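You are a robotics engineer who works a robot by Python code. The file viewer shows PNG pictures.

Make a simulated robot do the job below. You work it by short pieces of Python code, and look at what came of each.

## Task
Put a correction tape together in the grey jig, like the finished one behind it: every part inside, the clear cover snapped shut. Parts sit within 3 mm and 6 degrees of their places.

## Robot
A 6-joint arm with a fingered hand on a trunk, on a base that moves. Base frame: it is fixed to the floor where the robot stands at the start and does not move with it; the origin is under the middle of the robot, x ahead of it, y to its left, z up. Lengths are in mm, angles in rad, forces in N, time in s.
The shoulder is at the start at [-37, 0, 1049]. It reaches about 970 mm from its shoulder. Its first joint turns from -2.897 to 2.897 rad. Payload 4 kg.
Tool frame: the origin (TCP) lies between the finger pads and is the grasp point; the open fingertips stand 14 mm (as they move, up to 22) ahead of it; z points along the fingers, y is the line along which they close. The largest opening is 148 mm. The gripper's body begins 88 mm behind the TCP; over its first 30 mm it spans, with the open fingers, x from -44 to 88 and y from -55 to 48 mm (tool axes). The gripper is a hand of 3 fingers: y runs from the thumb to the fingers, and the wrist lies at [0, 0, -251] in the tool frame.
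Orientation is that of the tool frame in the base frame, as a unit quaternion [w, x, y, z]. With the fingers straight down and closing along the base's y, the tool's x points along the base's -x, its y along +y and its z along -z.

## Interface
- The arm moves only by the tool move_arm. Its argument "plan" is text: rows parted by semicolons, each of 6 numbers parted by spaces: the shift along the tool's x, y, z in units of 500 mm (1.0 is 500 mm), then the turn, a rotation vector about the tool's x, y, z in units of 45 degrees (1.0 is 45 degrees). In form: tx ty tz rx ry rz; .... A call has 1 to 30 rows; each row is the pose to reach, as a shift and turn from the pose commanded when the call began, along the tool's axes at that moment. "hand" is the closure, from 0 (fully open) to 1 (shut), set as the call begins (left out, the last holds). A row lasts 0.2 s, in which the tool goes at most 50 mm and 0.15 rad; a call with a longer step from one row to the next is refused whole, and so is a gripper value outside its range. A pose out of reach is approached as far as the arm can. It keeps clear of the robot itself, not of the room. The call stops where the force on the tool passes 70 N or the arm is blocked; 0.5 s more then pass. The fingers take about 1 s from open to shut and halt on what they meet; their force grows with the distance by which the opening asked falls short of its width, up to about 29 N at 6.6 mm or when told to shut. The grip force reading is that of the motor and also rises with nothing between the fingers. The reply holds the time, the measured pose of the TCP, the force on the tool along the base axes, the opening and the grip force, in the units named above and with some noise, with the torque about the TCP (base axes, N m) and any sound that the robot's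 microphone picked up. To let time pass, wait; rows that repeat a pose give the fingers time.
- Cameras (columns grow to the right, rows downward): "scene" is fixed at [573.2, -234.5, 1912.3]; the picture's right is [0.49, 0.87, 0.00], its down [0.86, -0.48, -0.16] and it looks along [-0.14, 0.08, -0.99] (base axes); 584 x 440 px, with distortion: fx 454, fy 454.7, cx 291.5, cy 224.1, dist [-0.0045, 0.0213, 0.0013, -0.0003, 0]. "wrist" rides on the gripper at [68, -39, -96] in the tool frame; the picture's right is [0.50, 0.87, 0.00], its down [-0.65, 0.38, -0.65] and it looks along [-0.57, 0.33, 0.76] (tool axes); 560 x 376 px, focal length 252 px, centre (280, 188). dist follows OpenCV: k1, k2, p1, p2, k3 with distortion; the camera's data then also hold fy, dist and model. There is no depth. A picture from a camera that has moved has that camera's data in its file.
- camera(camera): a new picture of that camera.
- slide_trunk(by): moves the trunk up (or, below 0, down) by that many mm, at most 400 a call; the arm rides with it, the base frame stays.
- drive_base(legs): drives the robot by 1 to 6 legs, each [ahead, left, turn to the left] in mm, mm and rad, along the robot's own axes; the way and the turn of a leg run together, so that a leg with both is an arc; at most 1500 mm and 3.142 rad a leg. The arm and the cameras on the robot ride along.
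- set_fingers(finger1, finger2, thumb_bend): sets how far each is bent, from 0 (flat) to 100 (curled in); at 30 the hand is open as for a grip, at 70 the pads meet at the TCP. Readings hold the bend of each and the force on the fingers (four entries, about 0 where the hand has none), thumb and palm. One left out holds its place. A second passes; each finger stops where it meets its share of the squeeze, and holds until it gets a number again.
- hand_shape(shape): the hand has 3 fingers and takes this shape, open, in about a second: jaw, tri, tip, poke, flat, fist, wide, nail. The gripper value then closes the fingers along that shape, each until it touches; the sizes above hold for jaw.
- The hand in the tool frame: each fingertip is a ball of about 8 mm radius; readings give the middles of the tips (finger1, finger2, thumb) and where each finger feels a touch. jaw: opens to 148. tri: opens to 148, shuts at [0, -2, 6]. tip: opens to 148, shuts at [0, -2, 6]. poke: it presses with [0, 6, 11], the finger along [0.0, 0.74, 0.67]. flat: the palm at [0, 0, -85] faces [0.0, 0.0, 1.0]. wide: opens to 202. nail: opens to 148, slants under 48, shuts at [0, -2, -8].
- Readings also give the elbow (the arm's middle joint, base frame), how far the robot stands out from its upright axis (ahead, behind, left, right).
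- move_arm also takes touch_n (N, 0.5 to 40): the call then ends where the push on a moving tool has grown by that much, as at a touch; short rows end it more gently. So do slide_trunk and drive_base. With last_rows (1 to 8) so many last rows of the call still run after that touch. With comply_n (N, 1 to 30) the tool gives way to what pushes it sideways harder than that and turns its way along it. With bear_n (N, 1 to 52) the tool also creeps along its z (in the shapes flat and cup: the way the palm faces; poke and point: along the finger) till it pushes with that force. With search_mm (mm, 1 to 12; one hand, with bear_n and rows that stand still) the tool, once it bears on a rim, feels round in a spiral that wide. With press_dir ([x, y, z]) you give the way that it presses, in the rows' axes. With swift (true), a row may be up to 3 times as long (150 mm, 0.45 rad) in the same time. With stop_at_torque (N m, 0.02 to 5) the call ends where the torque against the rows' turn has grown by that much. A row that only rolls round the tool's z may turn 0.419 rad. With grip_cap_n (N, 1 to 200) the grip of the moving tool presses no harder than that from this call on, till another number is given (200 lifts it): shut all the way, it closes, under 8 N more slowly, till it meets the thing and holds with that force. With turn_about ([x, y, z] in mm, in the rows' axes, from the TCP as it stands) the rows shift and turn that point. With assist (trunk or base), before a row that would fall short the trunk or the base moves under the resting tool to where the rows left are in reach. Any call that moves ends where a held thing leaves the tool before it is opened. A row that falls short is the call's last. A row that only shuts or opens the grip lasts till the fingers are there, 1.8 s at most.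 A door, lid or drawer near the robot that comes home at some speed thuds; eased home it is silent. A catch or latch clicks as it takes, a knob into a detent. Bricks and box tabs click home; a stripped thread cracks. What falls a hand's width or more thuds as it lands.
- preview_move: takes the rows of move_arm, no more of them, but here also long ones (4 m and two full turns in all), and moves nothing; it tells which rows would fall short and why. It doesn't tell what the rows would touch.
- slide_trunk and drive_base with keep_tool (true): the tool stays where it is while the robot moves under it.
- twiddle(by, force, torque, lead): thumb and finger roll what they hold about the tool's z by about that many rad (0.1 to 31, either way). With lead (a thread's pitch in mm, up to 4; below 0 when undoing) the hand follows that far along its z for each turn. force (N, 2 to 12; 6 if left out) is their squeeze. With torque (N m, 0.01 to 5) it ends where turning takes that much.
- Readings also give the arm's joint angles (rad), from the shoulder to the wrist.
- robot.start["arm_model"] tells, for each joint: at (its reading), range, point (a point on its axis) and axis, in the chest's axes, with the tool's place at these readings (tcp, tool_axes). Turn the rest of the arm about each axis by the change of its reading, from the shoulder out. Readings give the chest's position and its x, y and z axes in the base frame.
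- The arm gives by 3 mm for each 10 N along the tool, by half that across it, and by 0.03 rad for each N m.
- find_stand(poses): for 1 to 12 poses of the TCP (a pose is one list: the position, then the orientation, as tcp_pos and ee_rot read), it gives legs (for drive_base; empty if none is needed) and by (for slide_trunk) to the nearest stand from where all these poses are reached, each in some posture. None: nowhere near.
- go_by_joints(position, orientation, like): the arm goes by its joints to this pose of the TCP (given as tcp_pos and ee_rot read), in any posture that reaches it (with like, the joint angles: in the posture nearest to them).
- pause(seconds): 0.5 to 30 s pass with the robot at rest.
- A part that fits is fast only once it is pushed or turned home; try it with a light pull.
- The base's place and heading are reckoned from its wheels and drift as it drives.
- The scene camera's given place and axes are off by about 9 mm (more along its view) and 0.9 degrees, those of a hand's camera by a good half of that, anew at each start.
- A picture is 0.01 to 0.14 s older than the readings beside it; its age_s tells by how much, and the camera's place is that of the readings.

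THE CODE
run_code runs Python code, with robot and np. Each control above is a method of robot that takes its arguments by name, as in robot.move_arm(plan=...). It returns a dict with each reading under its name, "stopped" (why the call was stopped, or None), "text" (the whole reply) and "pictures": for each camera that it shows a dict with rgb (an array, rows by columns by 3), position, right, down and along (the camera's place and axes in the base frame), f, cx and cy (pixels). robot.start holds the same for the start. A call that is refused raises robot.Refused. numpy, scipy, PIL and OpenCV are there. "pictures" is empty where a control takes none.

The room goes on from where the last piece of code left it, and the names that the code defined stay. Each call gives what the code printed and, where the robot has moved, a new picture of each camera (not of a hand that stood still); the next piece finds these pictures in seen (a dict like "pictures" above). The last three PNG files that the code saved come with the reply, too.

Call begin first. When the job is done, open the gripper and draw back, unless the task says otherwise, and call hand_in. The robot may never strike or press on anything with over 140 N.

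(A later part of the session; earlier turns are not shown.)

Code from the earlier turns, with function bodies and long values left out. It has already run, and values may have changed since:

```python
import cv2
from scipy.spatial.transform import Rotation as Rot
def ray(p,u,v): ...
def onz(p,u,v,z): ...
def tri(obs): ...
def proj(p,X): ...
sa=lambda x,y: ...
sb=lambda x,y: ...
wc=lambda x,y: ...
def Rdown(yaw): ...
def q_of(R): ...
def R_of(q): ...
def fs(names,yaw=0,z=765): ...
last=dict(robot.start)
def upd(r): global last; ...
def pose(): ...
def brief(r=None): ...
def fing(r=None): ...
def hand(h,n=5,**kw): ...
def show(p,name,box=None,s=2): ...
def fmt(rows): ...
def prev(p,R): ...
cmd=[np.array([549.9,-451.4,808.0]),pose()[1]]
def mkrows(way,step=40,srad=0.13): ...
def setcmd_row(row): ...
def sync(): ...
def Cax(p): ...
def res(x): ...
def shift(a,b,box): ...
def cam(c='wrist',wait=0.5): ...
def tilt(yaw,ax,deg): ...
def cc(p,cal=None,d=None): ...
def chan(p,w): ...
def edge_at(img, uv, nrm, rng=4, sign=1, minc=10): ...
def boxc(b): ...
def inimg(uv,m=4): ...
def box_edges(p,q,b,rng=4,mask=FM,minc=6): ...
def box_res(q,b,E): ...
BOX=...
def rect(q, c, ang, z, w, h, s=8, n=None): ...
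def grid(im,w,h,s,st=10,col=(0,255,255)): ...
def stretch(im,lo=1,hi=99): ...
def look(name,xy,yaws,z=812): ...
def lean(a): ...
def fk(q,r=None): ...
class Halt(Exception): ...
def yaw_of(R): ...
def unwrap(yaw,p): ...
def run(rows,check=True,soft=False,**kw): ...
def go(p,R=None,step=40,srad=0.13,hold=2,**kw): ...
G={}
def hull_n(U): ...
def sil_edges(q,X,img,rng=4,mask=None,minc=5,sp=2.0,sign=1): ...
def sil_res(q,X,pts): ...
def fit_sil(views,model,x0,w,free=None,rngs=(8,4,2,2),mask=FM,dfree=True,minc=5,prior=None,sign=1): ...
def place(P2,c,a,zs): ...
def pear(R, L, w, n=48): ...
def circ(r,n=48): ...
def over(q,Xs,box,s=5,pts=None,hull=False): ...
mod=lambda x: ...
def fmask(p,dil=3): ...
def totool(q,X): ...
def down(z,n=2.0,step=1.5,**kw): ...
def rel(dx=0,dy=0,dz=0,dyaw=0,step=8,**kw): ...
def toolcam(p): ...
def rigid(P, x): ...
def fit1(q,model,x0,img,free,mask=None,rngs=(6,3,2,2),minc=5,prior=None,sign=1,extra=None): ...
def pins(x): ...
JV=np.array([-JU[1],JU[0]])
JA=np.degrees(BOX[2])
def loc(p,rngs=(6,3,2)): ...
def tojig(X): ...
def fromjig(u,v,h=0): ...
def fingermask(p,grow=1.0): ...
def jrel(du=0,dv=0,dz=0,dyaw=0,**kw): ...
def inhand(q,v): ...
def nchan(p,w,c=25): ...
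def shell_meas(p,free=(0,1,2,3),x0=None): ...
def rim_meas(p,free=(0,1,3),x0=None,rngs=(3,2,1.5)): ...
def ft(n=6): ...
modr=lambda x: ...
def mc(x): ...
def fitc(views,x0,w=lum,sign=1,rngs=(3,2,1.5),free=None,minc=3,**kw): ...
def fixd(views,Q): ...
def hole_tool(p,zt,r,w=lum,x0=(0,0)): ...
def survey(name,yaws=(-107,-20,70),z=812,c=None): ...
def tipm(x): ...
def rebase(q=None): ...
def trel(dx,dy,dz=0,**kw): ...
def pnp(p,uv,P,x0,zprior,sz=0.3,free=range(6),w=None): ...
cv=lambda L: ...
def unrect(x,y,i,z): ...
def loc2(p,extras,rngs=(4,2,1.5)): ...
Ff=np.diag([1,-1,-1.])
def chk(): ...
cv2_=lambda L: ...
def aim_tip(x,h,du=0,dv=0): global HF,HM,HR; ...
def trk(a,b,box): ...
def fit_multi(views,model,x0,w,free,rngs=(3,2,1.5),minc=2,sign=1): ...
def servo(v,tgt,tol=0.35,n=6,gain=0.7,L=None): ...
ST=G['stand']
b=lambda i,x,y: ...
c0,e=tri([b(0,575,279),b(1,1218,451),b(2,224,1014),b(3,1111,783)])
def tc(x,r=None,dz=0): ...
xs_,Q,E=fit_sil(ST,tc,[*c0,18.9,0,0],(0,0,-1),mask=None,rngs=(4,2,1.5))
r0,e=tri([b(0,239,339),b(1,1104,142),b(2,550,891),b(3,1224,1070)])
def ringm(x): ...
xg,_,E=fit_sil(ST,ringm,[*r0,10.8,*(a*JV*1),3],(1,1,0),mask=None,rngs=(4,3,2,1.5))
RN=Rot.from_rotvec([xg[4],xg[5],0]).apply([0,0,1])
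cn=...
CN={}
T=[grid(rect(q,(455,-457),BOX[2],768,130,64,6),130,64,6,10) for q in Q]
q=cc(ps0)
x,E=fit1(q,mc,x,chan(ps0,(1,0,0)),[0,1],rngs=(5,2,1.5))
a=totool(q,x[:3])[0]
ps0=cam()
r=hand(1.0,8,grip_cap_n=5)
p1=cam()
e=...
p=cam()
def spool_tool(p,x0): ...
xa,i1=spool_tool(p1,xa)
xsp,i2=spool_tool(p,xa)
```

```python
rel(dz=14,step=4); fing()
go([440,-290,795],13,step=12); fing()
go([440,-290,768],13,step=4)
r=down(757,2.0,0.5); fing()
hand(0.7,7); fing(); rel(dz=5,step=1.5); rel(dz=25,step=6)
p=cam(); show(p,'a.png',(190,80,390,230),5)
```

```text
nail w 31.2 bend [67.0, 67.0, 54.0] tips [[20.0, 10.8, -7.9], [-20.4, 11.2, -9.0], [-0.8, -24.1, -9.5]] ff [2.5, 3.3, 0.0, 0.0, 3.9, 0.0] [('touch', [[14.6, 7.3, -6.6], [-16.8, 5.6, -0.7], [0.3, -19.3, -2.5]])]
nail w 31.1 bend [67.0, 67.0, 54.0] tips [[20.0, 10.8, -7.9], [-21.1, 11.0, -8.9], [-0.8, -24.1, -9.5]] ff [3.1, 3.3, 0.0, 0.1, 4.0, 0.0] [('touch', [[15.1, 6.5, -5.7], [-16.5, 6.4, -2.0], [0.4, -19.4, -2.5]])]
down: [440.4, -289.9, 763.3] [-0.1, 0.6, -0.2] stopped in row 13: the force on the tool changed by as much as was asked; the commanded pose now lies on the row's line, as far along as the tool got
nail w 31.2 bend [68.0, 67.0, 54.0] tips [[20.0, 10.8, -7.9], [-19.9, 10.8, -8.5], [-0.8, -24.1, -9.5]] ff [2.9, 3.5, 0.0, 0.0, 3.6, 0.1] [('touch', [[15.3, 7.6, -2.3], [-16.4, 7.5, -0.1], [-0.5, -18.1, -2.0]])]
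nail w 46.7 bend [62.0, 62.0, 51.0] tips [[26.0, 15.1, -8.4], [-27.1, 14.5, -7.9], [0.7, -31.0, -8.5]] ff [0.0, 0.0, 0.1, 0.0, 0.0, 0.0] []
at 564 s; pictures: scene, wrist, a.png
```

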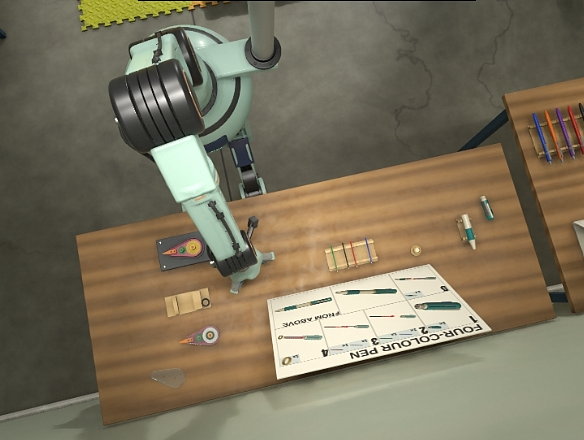

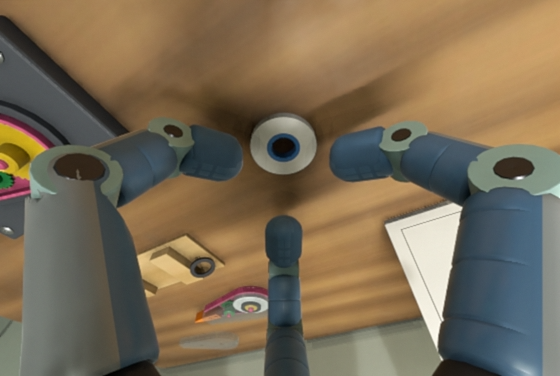

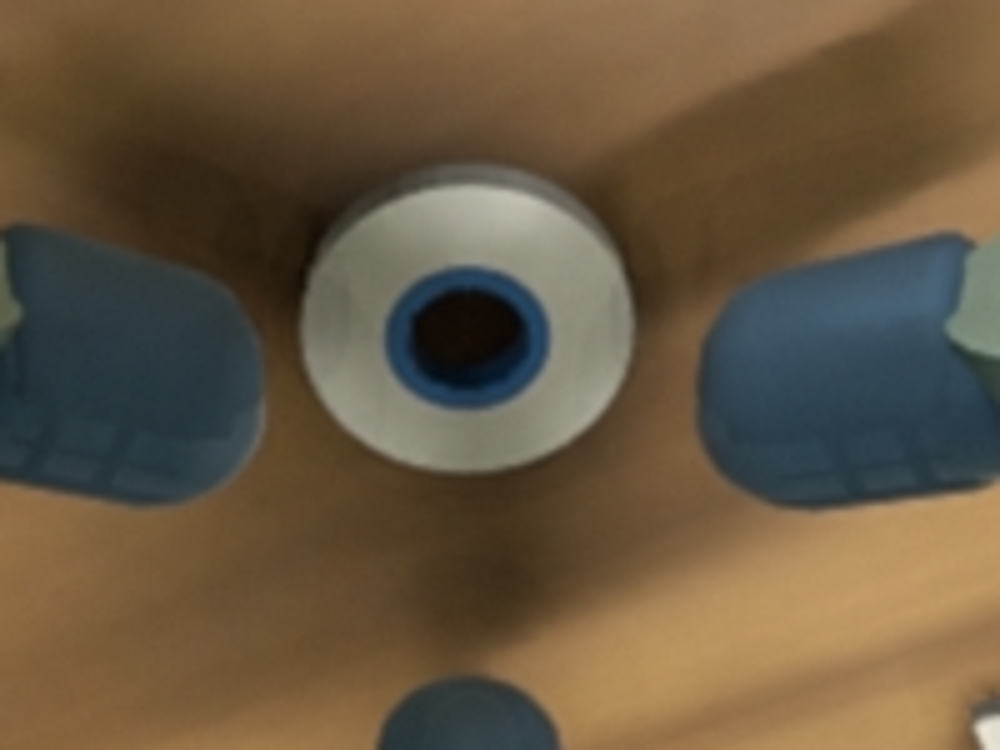

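```python
q=cc(p)
x,E=fit1(q,lambda x:[tc(x,18.95),tc(x,9.45)],[440,-290,764.7,0,0,0],[chan(p,(0,0,-1)),chan(p,(1,0,0))],[0,1,2],rngs=(5,3,2,1.5)); print(x,totool(q,x[:3]),q['T']-cmd[0])
rel(dz=6); upd(robot.hand_shape(shape='tip')); hand(0.66,6); fing()
a=totool(q,x[:3])[0]; trel(a[0],a[1],-18,step=4)
r=down(770,2.0,0.6); fing(); ps0=cam(); xa,i0=spool_tool(ps0,[0,0,-9.5,0,0,0])
rel(dz=0.3)
r=hand(1.0,8,grip_cap_n=6); fing(); print(r['mean force'],r['tcp_pos']); p1=cam()
try: rel(dz=8,step=2)
except Halt as e: print(str(e)[-200:])
fing(); p=cam()
show(np.hstack([a['rgb'][105:225,220:350] for a in(ps0,p1,p)]),'a.png',s=4)
```

```text
fit1: n [130, 65] med px 0.05 sd [0.068, 0.068, 0.148]
[ 440.32 -291.41  764.58    0.      0.      0.  ] [[-0.86 -0.56 28.61]] [ 0.64 -0.33 -0.12]
tip w 50.1 bend [57.0, 57.0, 56.0] tips [[27.9, 16.7, 6.2], [-28.3, 16.4, 5.5], [-0.5, -33.9, 5.5]] ff [0.1, 0.1, 0.0, 0.1, 0.0, 0.1] []
down: [440.5, -290.9, 774.9] [-0.8, 0.1, 0.5] stopped in row 12: the force on the tool changed by as much as was asked; the commanded pose now lies on the row's line, as far along as the tool got
tip w 50.7 bend [56.0, 57.0, 56.0] tips [[28.4, 17.6, 5.9], [-28.3, 16.4, 5.5], [-0.5, -33.9, 5.5]] ff [0.3, 0.1, 0.1, 0.0, 0.1, 0.0] [('touch', [[29.1, 14.8, 14.8], None, None])]
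  fit1: n [140, 70] med px 0.06 sd [0.114, 0.075, 0.193, 0.004, 0.004]
  spool top [ -0.64   0.35 -11.19] tilt [-0.16  0.02]
tip w 29.0 bend [64.0, 65.0, 62.0] tips [[17.6, 10.3, 4.8], [-15.5, 9.7, 4.8], [0.3, -18.7, 3.9]] ff [5.3, 4.8, 0.0, 0.0, 2.8, 0.0] [('touch', [[15.5, 9.5, 12.8], [-14.5, 8.5, 13.6], [0.0, -18.8, 11.6]])]
[0.54, 0.06, 3.34] [440.7, -291.4, 777.3]
tip w 28.4 bend [64.0, 65.0, 62.0] tips [[16.8, 9.1, 5.5], [-15.5, 9.7, 4.8], [0.3, -18.7, 3.9]] ff [3.4, 3.3, 0.0, 0.0, 2.3, 0.0] [('touch', [[15.5, 7.3, 13.2], [-13.6, 8.1, 13.2], [0.1, -20.3, 13.3]])]
at 580 s; pictures: scene, wrist, a.png
```

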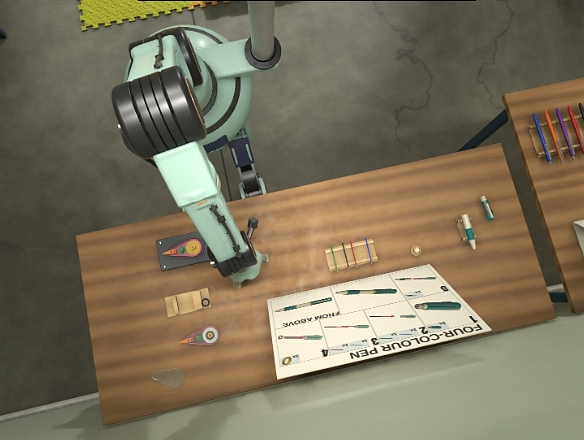

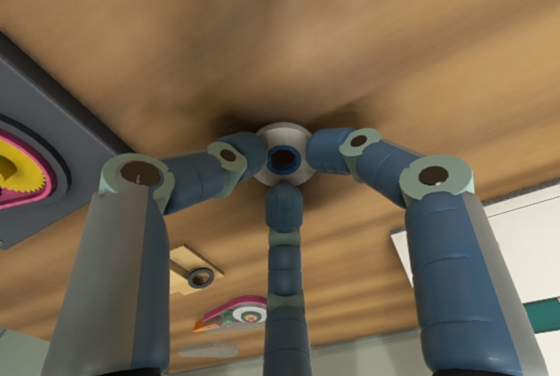

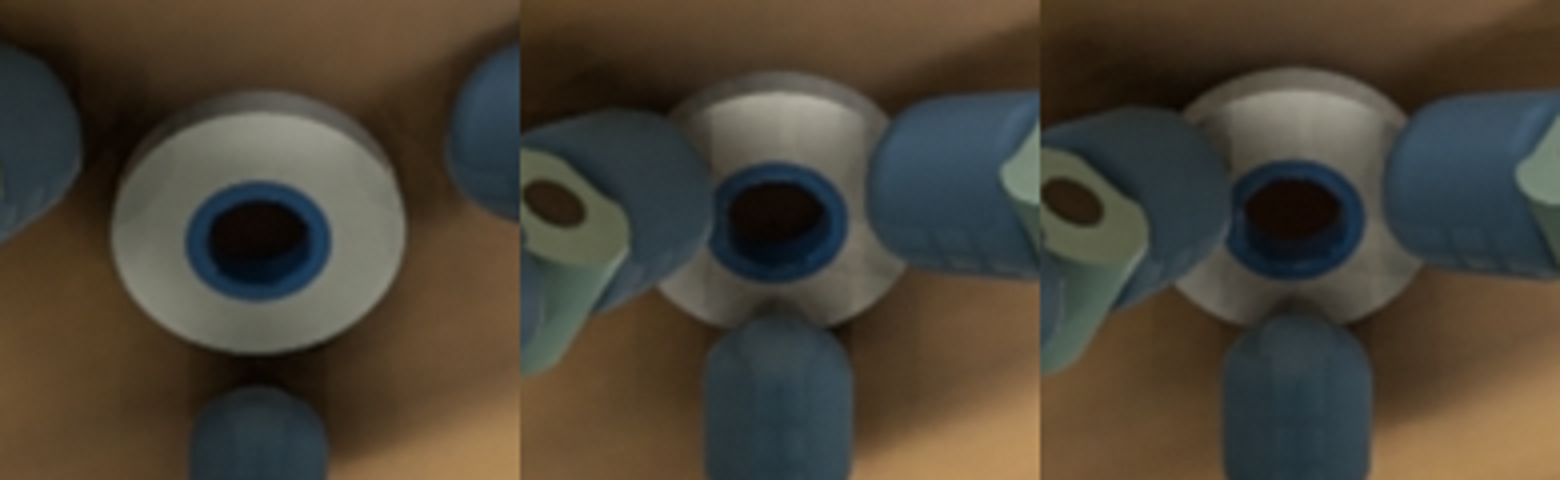

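```python
def spool_tool(p,x0,free=(0,1,2,4,5)):
    q=toolcam(p); m=fmask(p,3); cv2.circle(m,(285,160),20,0,-1); fm=fingermask(p,.9)
    x,E=fit1(q,lambda x:[tc(x,18.95),tc(x,9.45)],x0,[chan(p,(0,0,-1)),chan(p,(1,0,0))],free,[m|fm,fm],rngs=(3,2,1.5))
    print('  spool top',x[:3],'tilt',np.degrees(x[4:])); return x,over(q,[tc(x,18.95),tc(x,9.45)],(225,110,350,210),6,E)
xa,i1=spool_tool(p1,[0,0,-13.2,0,0,0]); xsp,i2=spool_tool(p,xa); spool_tool(p,[0,0,-13.2,0,0,0],(0,1))
rel(dz=26,step=5); g=fromjig(0.3,0.2)
go([g[0],g[1],812],13,step=10); go([g[0],g[1],806.5],13,step=3); fing()
p=cam(); q=loc(p); xsp,i3=spool_tool(p,xsp); print(inhand(q,Ff@xsp[:3]))
show(np.hstack([i2,i3]),'a.png',s=1)
```

```text
fit1: n [64, 57] med px 0.05 sd [0.349, 0.249, 0.623, 0.007, 0.011]
  spool top [  0.41   1.35 -13.39] tilt [-0.03 -0.03]
  fit1: n [60, 56] med px 0.06 sd [0.379, 0.276, 0.683, 0.007, 0.012]
  spool top [  0.56   1.93 -13.42] tilt [ 0.3  -0.42]
  fit1: n [60, 56] med px 0.13 sd [0.035, 0.042]
  spool top [  0.65   2.02 -13.2 ] tilt [0. 0.]
tip w 28.4 bend [64.0, 65.0, 62.0] tips [[16.8, 9.1, 5.5], [-15.5, 9.7, 4.8], [0.3, -18.7, 3.9]] ff [3.4, 3.0, 0.1, 0.0, 2.2, 0.0] [('touch', [[15.5, 7.8, 13.0], [-13.1, 7.8, 13.7], [0.0, -20.2, 12.4]])]
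  loc d [0.53 0.48 0.26] [ 0.   -0.    0.12] n [3, 78, 38, 29] med 0.05 sd [0.11 0.12 0.14]
  fit1: n [39, 56] med px 0.07 sd [0.398, 0.29, 0.718, 0.008, 0.013]
  spool top [  0.37   1.87 -13.74] tilt [ 0.1 -0.4]
[-0.39  1.81 23.79]
at 586 s; pictures: scene, wrist, a.png
```

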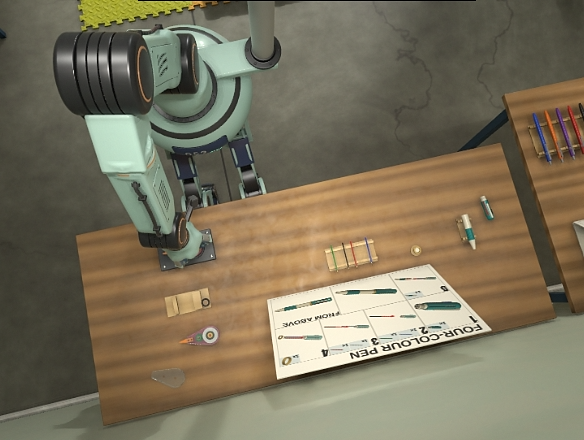

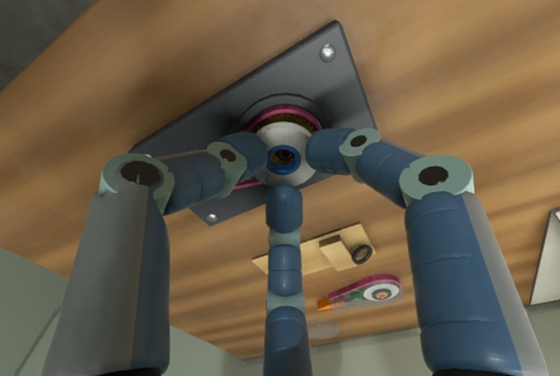

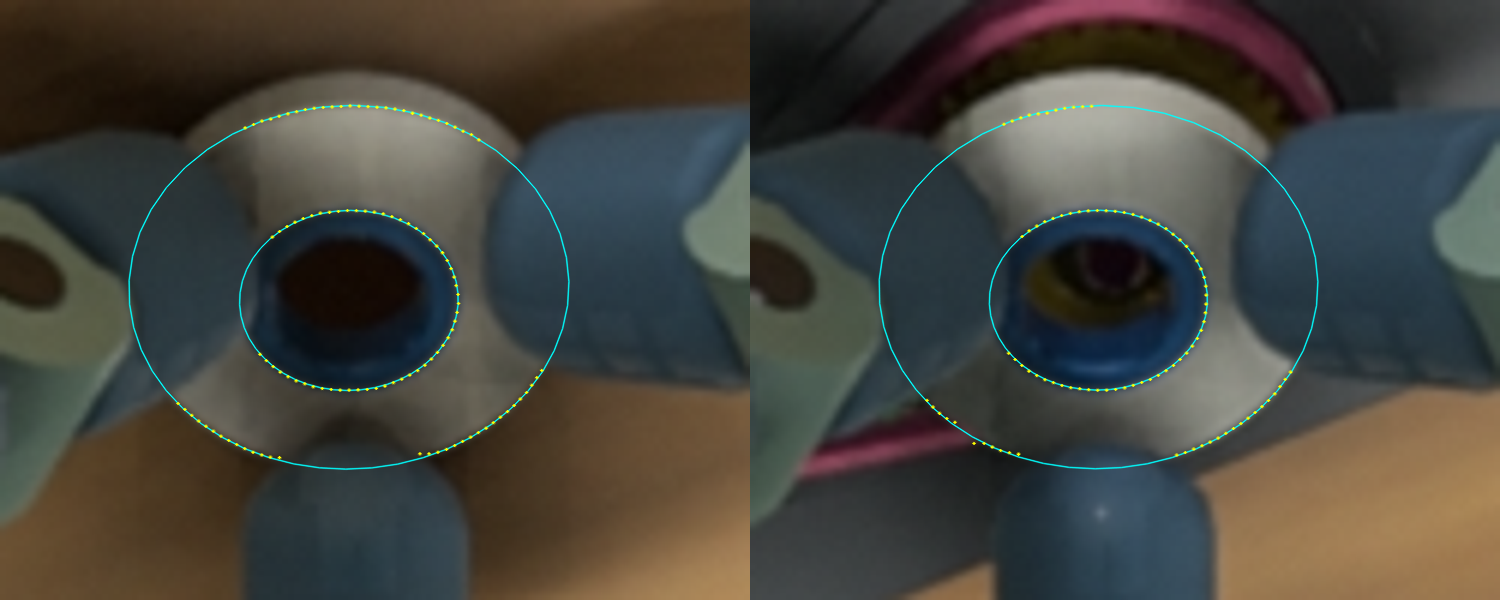

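```python
SB=np.array([0.55,-1.95,18.4]); HUB=(0.2,0.3)
e=np.array(HUB)-inhand(q,SB)[:2]; jrel(*e,-4.0,step=1.5)
p,q,a=servo(SB,HUB,tol=0.4)
r=down(cmd[0][2]-11.5,2.0,0.4); p=cam(); q=loc(p); print(inhand(q,SB),last['mean force']); fing()
show(np.clip(p['rgb'][105:215,220:350]*1.5,0,255).astype(np.uint8),'a.png',s=8)
```

```text
loc d [-0.29 -0.12  1.2 ] [-0.01  0.    0.03] n [2, 80, 39, 31] med 0.05 sd [0.11 0.12 0.14]
   at [ 0.12  0.16 14.66] F [0.15, 0.19, -0.14]
down: [337.5, -383.8, 799.7] [-0.8, 0.5, -0.3] stopped in row 9: the held thing left the tool; the commanded pose is now the measured one
  loc d [-0.08 -0.56 -0.43] [-0.   -0.02  0.01] n [10, 82, 43, 22] med 0.06 sd [0.12 0.11 0.12]
[ 0.12  0.01 11.6 ] [-0.47, -0.04, 0.31]
tip w 0.1 bend [70.0, 70.0, 70.0] tips [[6.0, 3.6, 6.8], [-4.9, 2.5, 7.2], [-0.6, -6.6, 6.1]] ff [0.1, 0.1, 0.1, 0.0, 1.3, 0.0] [('touch', [None, None, [0.5, -3.2, 9.2]])]
at 590 s; pictures: scene, wrist, a.png
```

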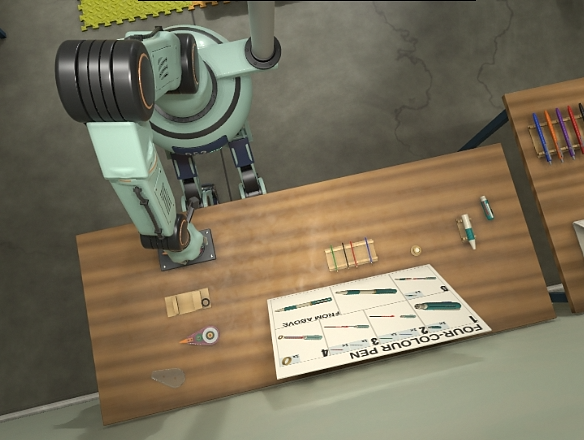

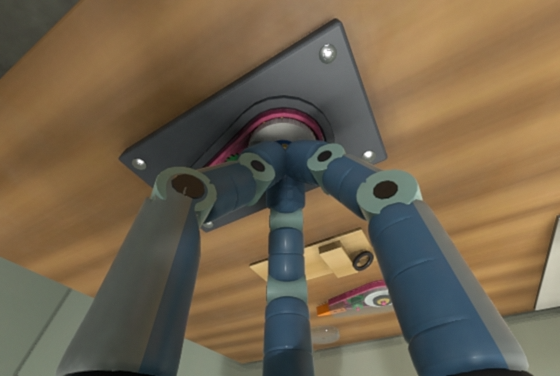

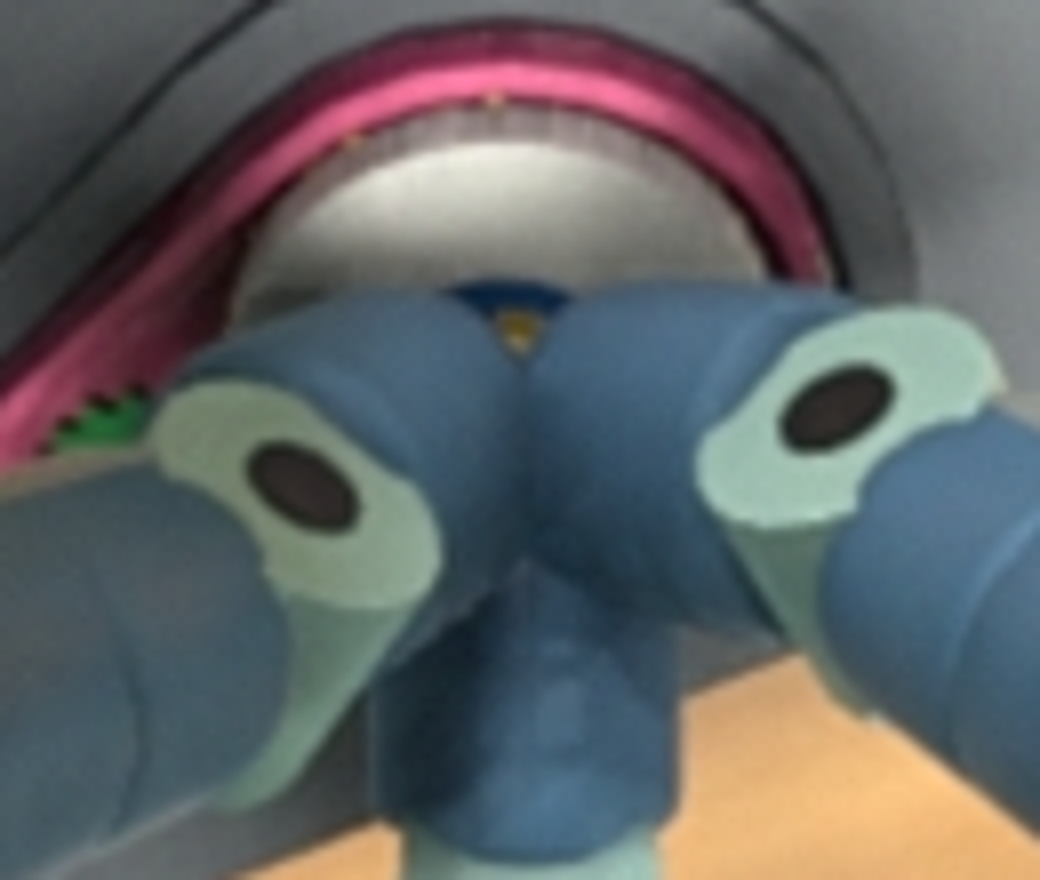

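```python
cmd[1]=Rdown(13)
hand(0.75,6); fing(); rel(dz=14,step=3)
Q=survey('s4',(13,110,-77,-160),z=815,c=fromjig(-15,0)); S4=G['s4']
x,_,E=fit_sil(S4,tc,[*fromjig(0.3,0.3)[:2],780.3,9.45,0,0],(1,0,0),mask=None,rngs=(4,2,1.5)); print('core',tojig(x[:3]),x,np.degrees(x[4:]))
x,_,E=fit_sil(S4,tc,[*x[:3],18.95,0,0],(0,-1,0),mask=None,rngs=(2,1.5)); print('spool',tojig(x[:3]),x,np.degrees(x[4:])); ZS=x[2]
T=[grid(rect(q,fromjig(-20,0)[:2],BOX[2],ZS,90,54,8.5),90,54,8.5,5) for q in Q]
show(np.vstack([np.hstack(T[:2]),np.hstack(T[2:])]),'a.png',s=1)
```

```text
tip w 36.4 bend [60.0, 60.0, 60.0] tips [[23.1, 12.8, 5.9], [-22.1, 13.1, 6.2], [0.3, -26.6, 5.9]] ff [0.0, 0.0, 0.0, 0.0, 0.0, 0.0] []
  loc d [ 0.78 -0.1  -0.27] [-0.09 -0.03  0.09] n [34, 74, 44, 63] med 0.07 sd [0.14 0.26 0.16]
  loc d [ 0.1  -0.13 -0.43] [-0.02  0.01  0.09] n [17, 61, 32, 71] med 0.05 sd [0.12 0.12 0.08]
  loc d [ 0.24 -0.28  0.17] [-0.05  0.02 -0.01] n [64, 31, 65, 31] med 0.06 sd [0.13 0.17 0.11]
  loc d [-0.06  0.19  0.33] [ 0.02 -0.01  0.07] n [36, 26, 45, 64] med 0.03 sd [0.14 0.17 0.09]
  fit: n [50, 44, 52, 46] med px 0.10
core [ 0.17  0.65 11.28] [ 335.04 -384.11  781.38    9.41    0.02   -0.  ] [ 1.05 -0.26]
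  fit: n [100, 88, 105, 92] med px 0.09
spool [ 0.09  0.67 10.99] [ 335.   -384.17  781.09   18.86    0.      0.  ] [0.21 0.08]
at 611 s; pictures: scene, wrist, a.png
```

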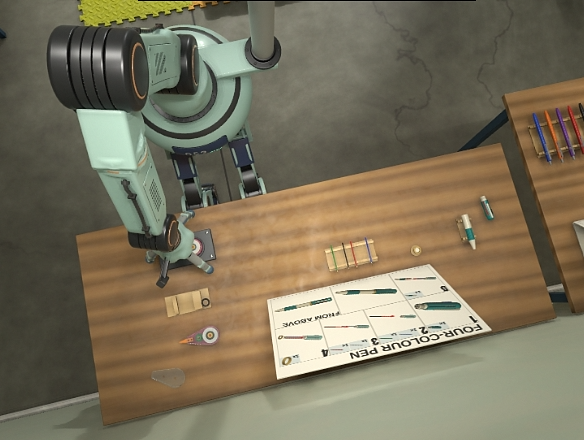

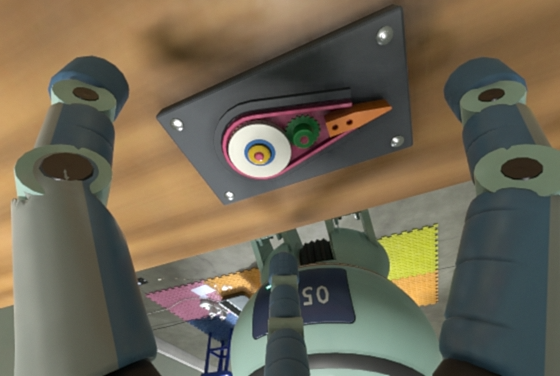

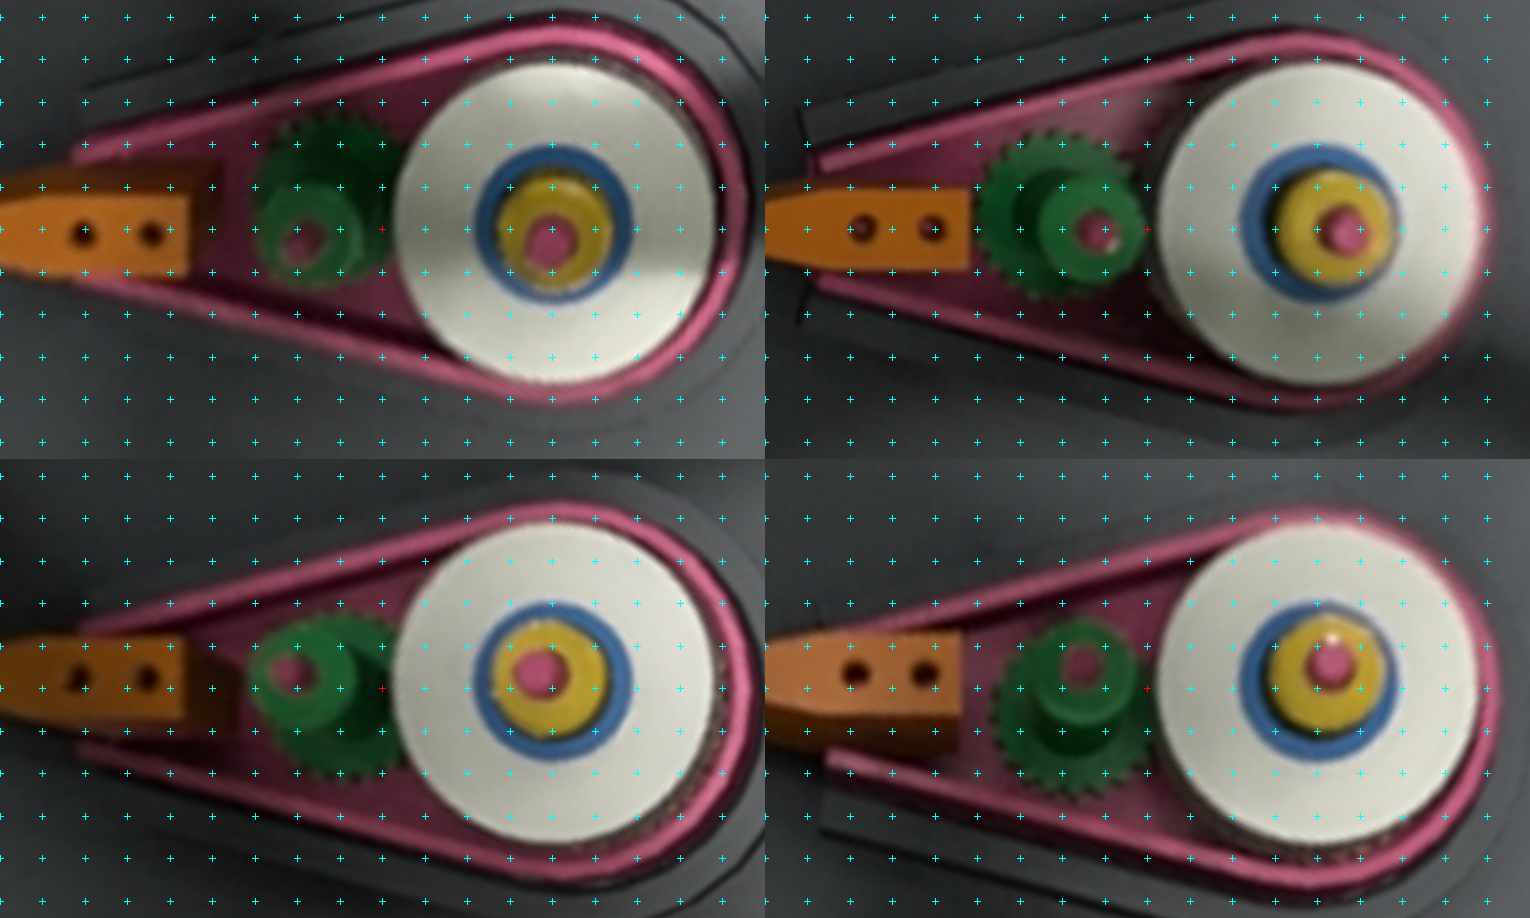

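```python
rebase(Q[-1]); go([420,-410,825],-47)
upd(robot.hand_shape(shape='tip')); hand(0.86,6); fing()
RR=Rot.from_rotvec([xg[4],xg[5],0]).as_matrix()@Rdown(-47)
go(xg[:3]+RN*50,RR,step=15,srad=0.08); go(xg[:3]+RN*26,RR,step=6); p=cam(); q=cc(p); print(q['T']-cmd[0],last['joint angles'])
RG=xg.copy(); RG[3]=10.45; RG[6]=2.4
def ring_tool(p,x0,free=(0,1,2,4,5),box=(240,110,330,190),rngs=(4,3,2,1.5),w=(1,1,0),prior=None):
    q=toolcam(p); m=fingermask(p,.85)
    x,E=fit1(q,ringm,x0,chan(p,w),free,m,rngs=rngs,minc=3,prior=prior)
    print('  ring in tool (flipped)',x[:3],'tilt',np.degrees(x[4:6])); return x,over(q,[tc(x,None,1.2),tc(x,None,-1.2),tc(x,6.9,1.2)],box,8,E)
x0=np.array([0,0,-26,10.45,0,0,2.4]); xr1,im=ring_tool(p,x0); xr2,im2=ring_tool(p,x0,(0,1))
show(np.hstack([im,im2]),'a.png',s=1)
```

```text
tip w 19.6 bend [65.0, 65.0, 65.0] tips [[15.9, 9.2, 5.5], [-14.8, 9.1, 6.8], [0.0, -17.7, 6.3]] ff [0.1, 0.0, 0.0, 0.1, 0.0, 0.0] []
[-0.09  0.95  0.74] [-0.103, 0.545, 0.0, 1.909, -0.737, 0.686, 1.248]
  fit1: n [58] med px 0.17 sd [0.844, 0.517, 1.615, 0.036, 0.04]
  ring in tool (flipped) [ -2.72  -1.94 -30.02] tilt [-1.    4.73]
  fit1: n [56] med px 0.11 sd [0.056, 0.071]
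  ring in tool (flipped) [ -0.59  -0.72 -26.  ] tilt [0. 0.]
at 623 s; pictures: scene, wrist, a.png
```

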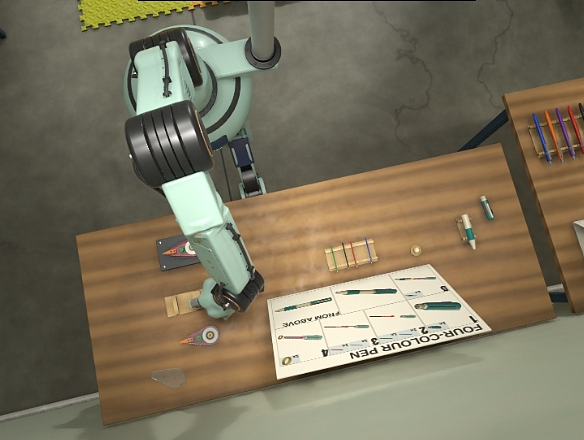

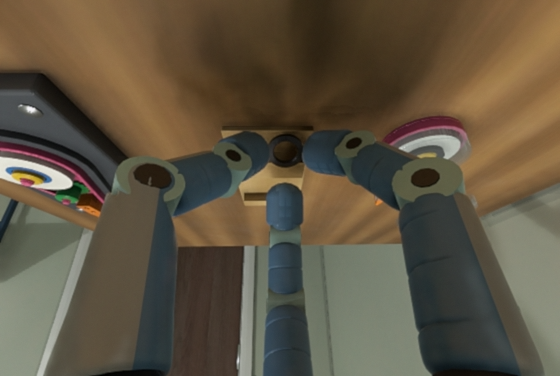

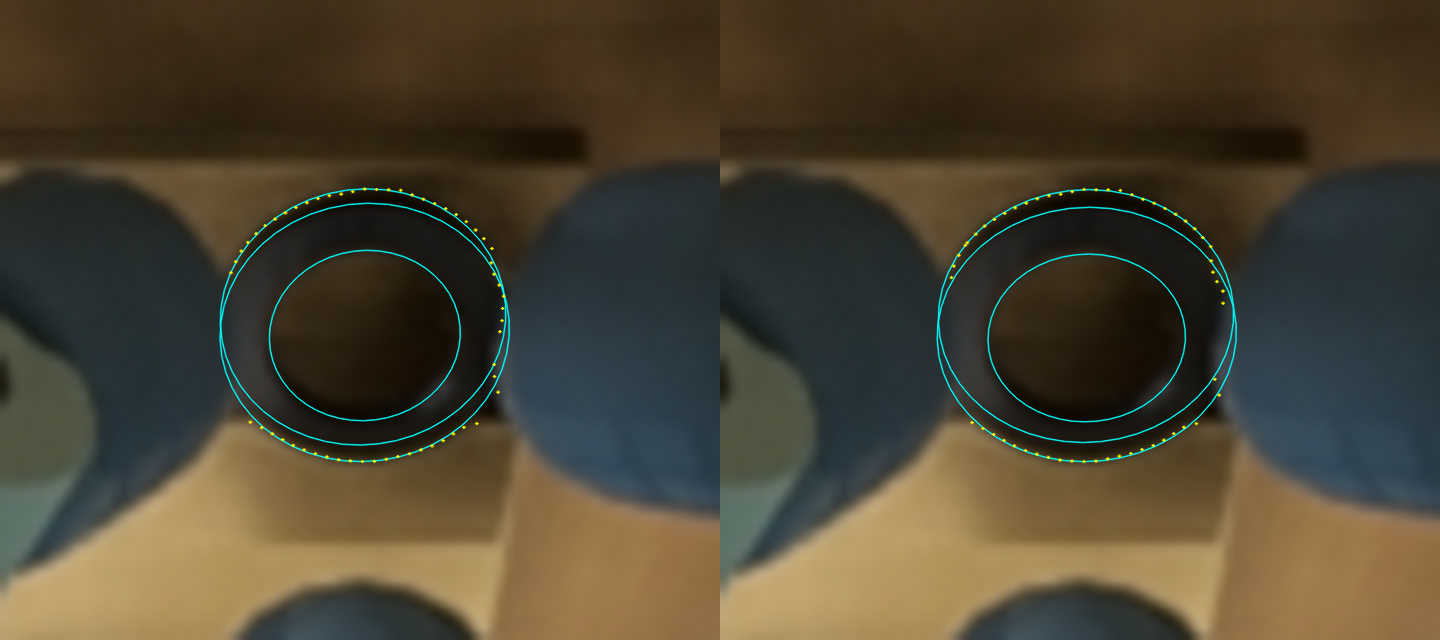

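```python
def tmove(dx,dy,dz,step=1.0,touch=None,**kw):
    R=cmd[1].copy(); c0=cmd[0].copy(); d=R@np.array([dx,dy,dz]); rows=mkrows([(c0+d,R)],step)
    if touch:
        r=run(rows,soft=True,touch_n=touch,**kw)
        if r['stopped']:
            u=d/np.linalg.norm(d); cmd[0]=c0+u*((np.array(r['tcp_pos'])-c0)@u); cmd[1]=R; print('stop:',r['stopped'][:60])
        return r
    return run(rows+[rows[-1]]*2,**kw)
def ring_chk(p):
    q=cc(p); a=totool(q,xg[:3])[0]; print('  by readings',a)
    return ring_tool(p,np.array([a[0],-a[1],-a[2],10.45,0,0,2.4]),(0,1))
tmove(-0.9,0.8,6,2); p=cam(); x,im=ring_chk(p)
tmove(0,0,4,0.6,touch=1.8); p=cam(); x,im2=ring_chk(p); fing(); print(last['mean force'])
show(np.hstack([im,im2]),'a.png',s=1)
```

```text
by readings [-0.85 -0.24 20.51]
  fit1: n [53] med px 0.12 sd [0.064, 0.076]
  ring in tool (flipped) [ -0.84  -0.34 -20.51] tilt [0. 0.]
  by readings [ 0.18 -1.14 16.9 ]
  fit1: n [51] med px 0.20 sd [0.081, 0.091]
  ring in tool (flipped) [ -0.59  -0.22 -16.9 ] tilt [0. 0.]
tip w 19.6 bend [64.0, 65.0, 65.0] tips [[15.9, 9.2, 5.5], [-14.8, 9.1, 6.8], [0.0, -17.7, 6.3]] ff [0.0, 0.0, 0.0, 0.1, 0.1, 0.1] []
[-0.03, -0.48, 0.24]
at 627 s; pictures: scene, wrist, a.png
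```

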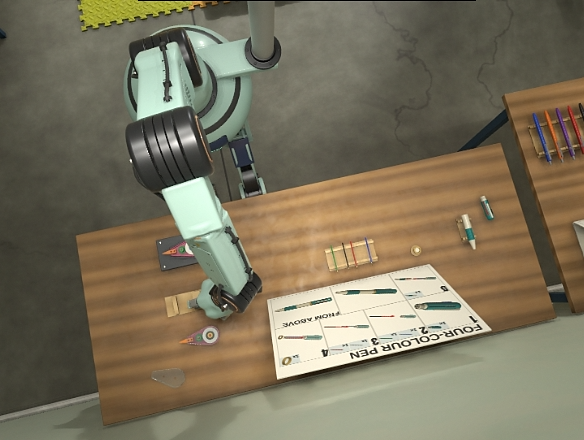

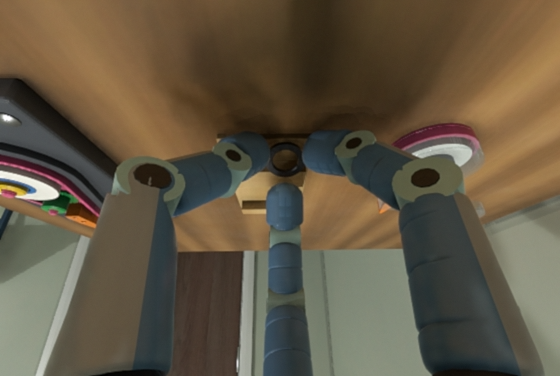

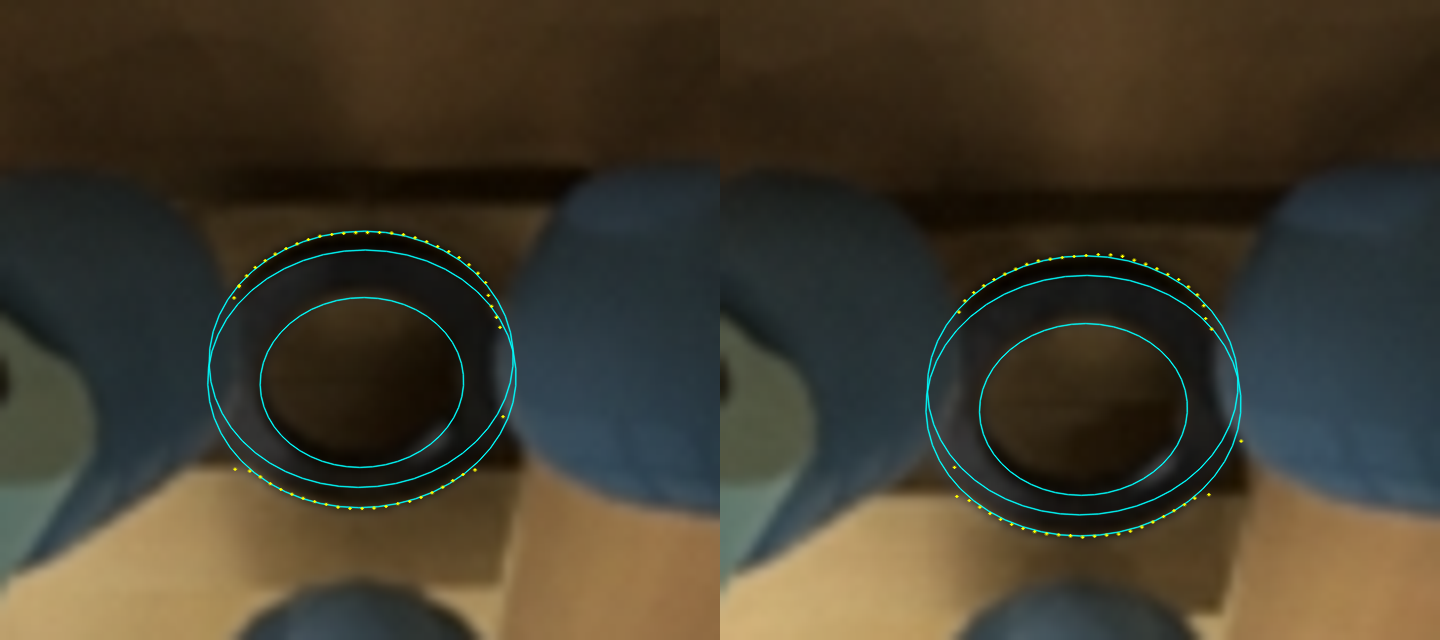

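```python
tmove(-0.4,0.1,3.1,0.5,touch=1.8); pr0=cam(); x,im=ring_chk(pr0); fing(); print(last['mean force'])
r=hand(1.0,8,grip_cap_n=4); fing(); print(r['mean force'],r['tcp_pos']); p1=cam()
try: tmove(0,0,-6,1.5)
except Halt as e: print(str(e)[-200:])
fing(); p=cam()
show(np.hstack([np.clip(a['rgb'][115:205,240:330]*2.,0,255).astype(np.uint8) for a in(pr0,p1,p)]),'a.png',s=6)
```

```text
stop: stopped in row 2: the force on the tool changed by as much a
  by readings [ 0.01 -0.25 15.53]
  fit1: n [50] med px 0.06 sd [0.062, 0.079]
  ring in tool (flipped) [ -0.59  -0.22 -15.53] tilt [0. 0.]
tip w 20.4 bend [64.0, 65.0, 64.0] tips [[15.9, 9.2, 5.5], [-14.8, 9.1, 6.8], [0.0, -17.7, 6.3]] ff [0.0, 0.0, 0.0, 0.1, 0.4, 0.0] [('touch', [None, None, [2.1, -19.9, 15.0]])]
[0.25, -0.29, 0.53]
tip w 4.0 bend [68.0, 71.0, 68.0] tips [[9.0, 6.3, 6.0], [-4.4, 2.3, 5.1], [0.1, -9.9, 5.3]] ff [3.7, 0.0, 0.0, 0.0, 3.7, 0.0] [('touch', [[8.1, 2.0, 13.1], None, [1.7, -8.4, 11.5]])]
[0.61, 1.61, 0.18] [472.7, -414.9, 781.9]
419, -0.2846, -0.1786], [0.2892, 0.9573, 0.0], [0.171, -0.0516, 0.9839]]
stops so far: 1, the hardest at 78 N
stopped in row 5: the held thing left the tool; the commanded pose is now the measured one
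tip w 4.1 bend [70.0, 71.0, 68.0] tips [[7.9, 3.8, 5.6], [-5.3, 1.7, 5.2], [1.0, -10.2, 4.8]] ff [0.0, 0.1, 0.0, 0.0, 0.1, 0.0] []
at 634 s; pictures: scene, wrist, a.png
```

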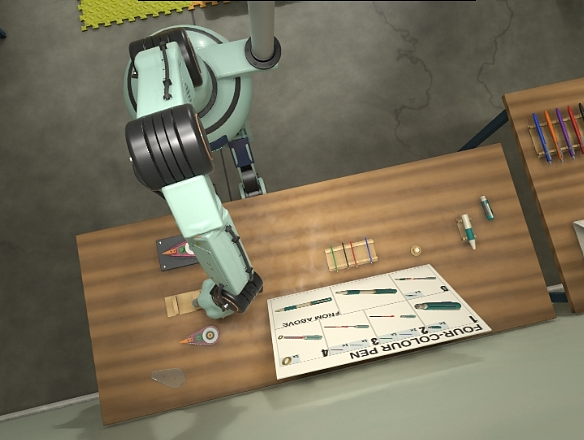

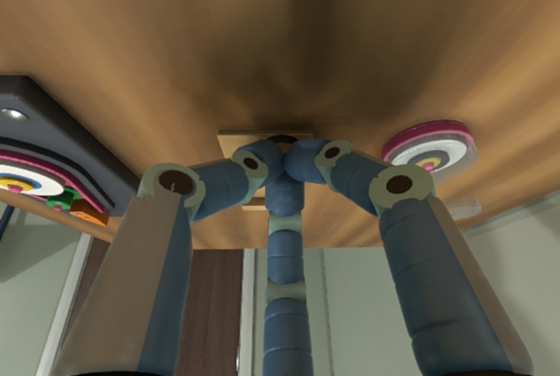

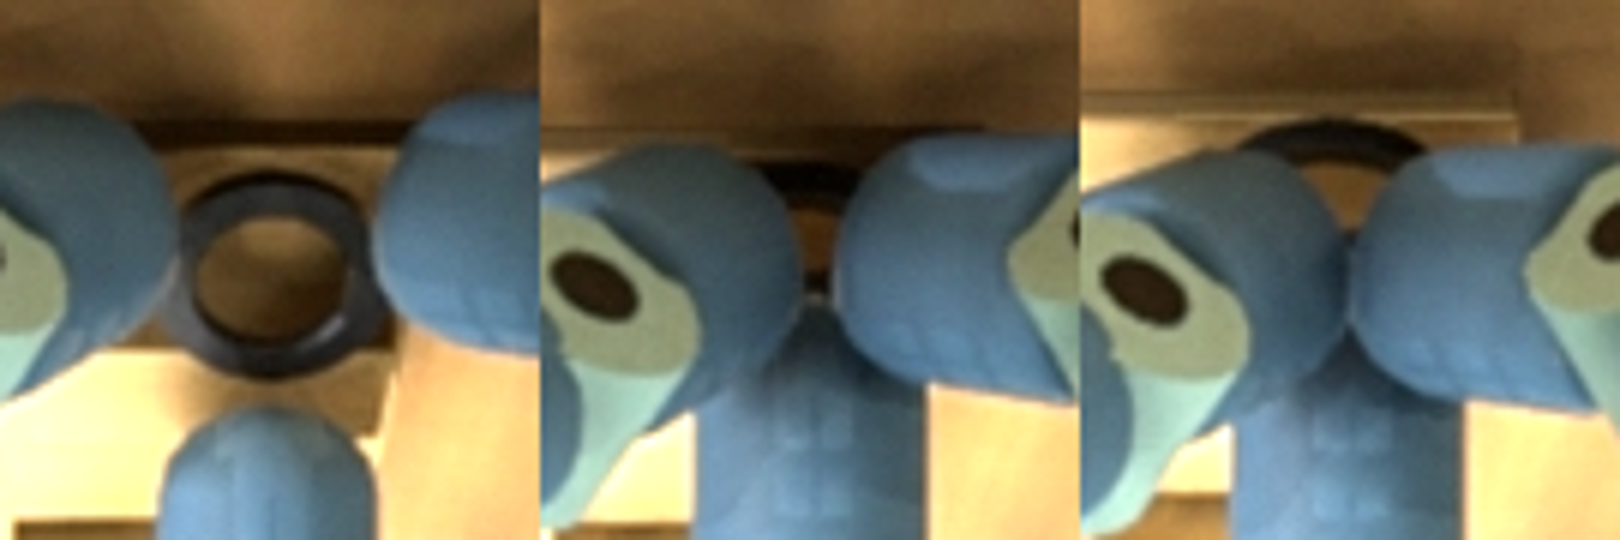

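```python
cmd[1]=RR.copy(); tmove(0,0,-25,5); hand(0,5); go([470,-422,815],-47,step=15,srad=0.08)
upd(robot.hand_shape(shape='jaw')); hand(0,3)
G['ring']=[]; look('ring',(470,-422),(-47,40,-137),z=808)
RV=G['ring']
show(np.hstack([p['rgb'][70:200,215:345] for p in RV]),'a.png',s=4)
```

```text
t 651.6 pos [467.5, -422.7, 807.5] yaw -136.7 z [0.002, -0.001, -1.0] F [-0.2, 0.1, -0.6] w 148.1 gf 0.0 stop None snd []
at 652 s; pictures: scene, wrist, a.png
```

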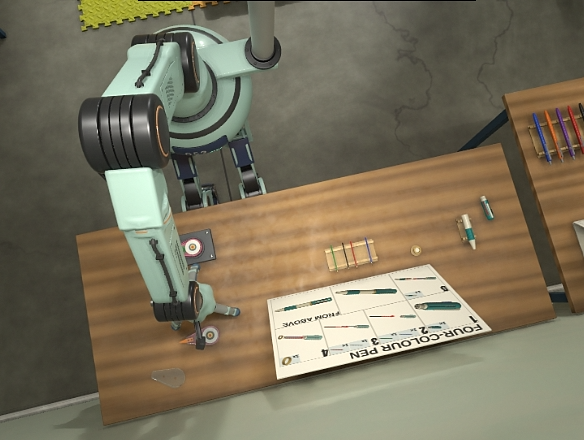

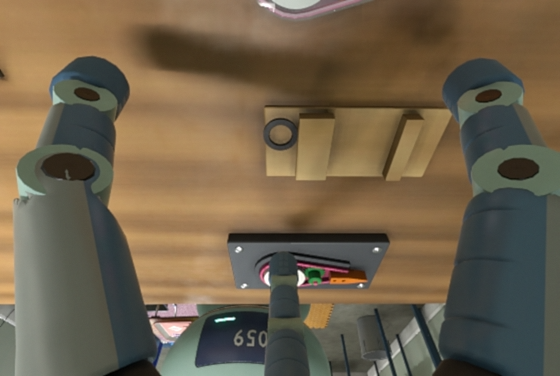

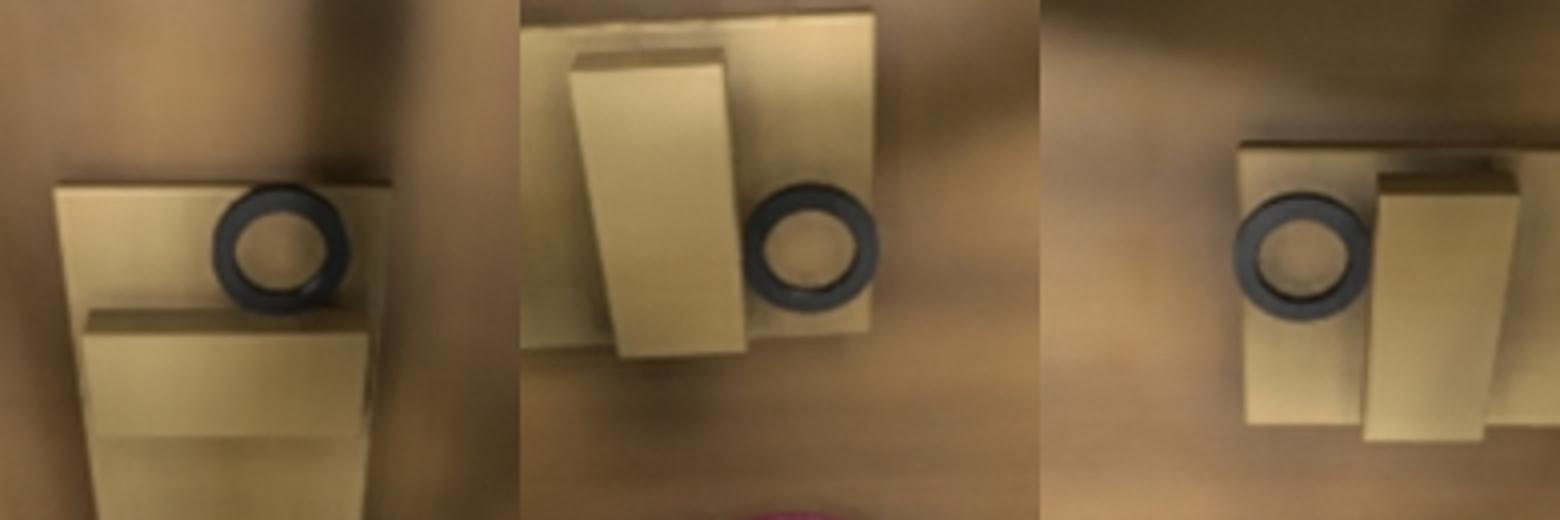

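```python
xg2,Q,E=fit_sil(RV,ringm,[470.7,-420.5,763,10.45,0,0,2.4],(1,1,0),mask=None,rngs=(5,3,2,1.5),free=[0,1,2,3,4,5]); print(xg2,tojig(xg2[:3]),np.degrees(xg2[4:6])); fixd(RV,Q)
x,_,E=fitc(RV,[*xg2[:3],6.8],(-1,-1,0),rngs=(2,1.5))
rebase(Q[-1]); go([xg2[0],xg2[1],815],JA)
r=upd(robot.hand_shape(shape='poke')); upd(robot.pause(seconds=1)); fing()
go([xg2[0],xg2[1],790],JA,step=6); p=cam(); q=cc(p); print(q['T']-cmd[0],totool(q,xg2[:3])); fing()
show(p,'a.png',s=2.2)
```

```text
fit: n [53, 52, 51] med px 0.08
[ 469.11 -420.24  765.2    10.45   -0.02    0.01    2.4 ] [   4.46 -138.13   -4.9 ] [-0.9   0.59]
  fit: n [33, 33, 32] med px 0.16
   circle [ 469.04 -420.22  765.12    6.54]
poke w 0.0 bend [78.0, 78.0, 90.0] tips [[16.8, 9.1, -32.2], [-16.3, 10.0, -32.9], [0.9, 1.2, 5.5]] ff [0.0, 0.0, 0.0, 0.1, 0.0, 0.0] []
[ 0.95  0.96 -0.08] [[ 0.77 -1.31 24.72]]
poke w 0.0 bend [78.0, 78.0, 90.0] tips [[16.8, 9.1, -32.2], [-16.3, 10.0, -32.9], [0.9, 1.2, 5.5]] ff [0.1, 0.0, 0.1, 0.0, 0.1, 0.1] []
at 663 s; pictures: scene, wrist, a.png
```

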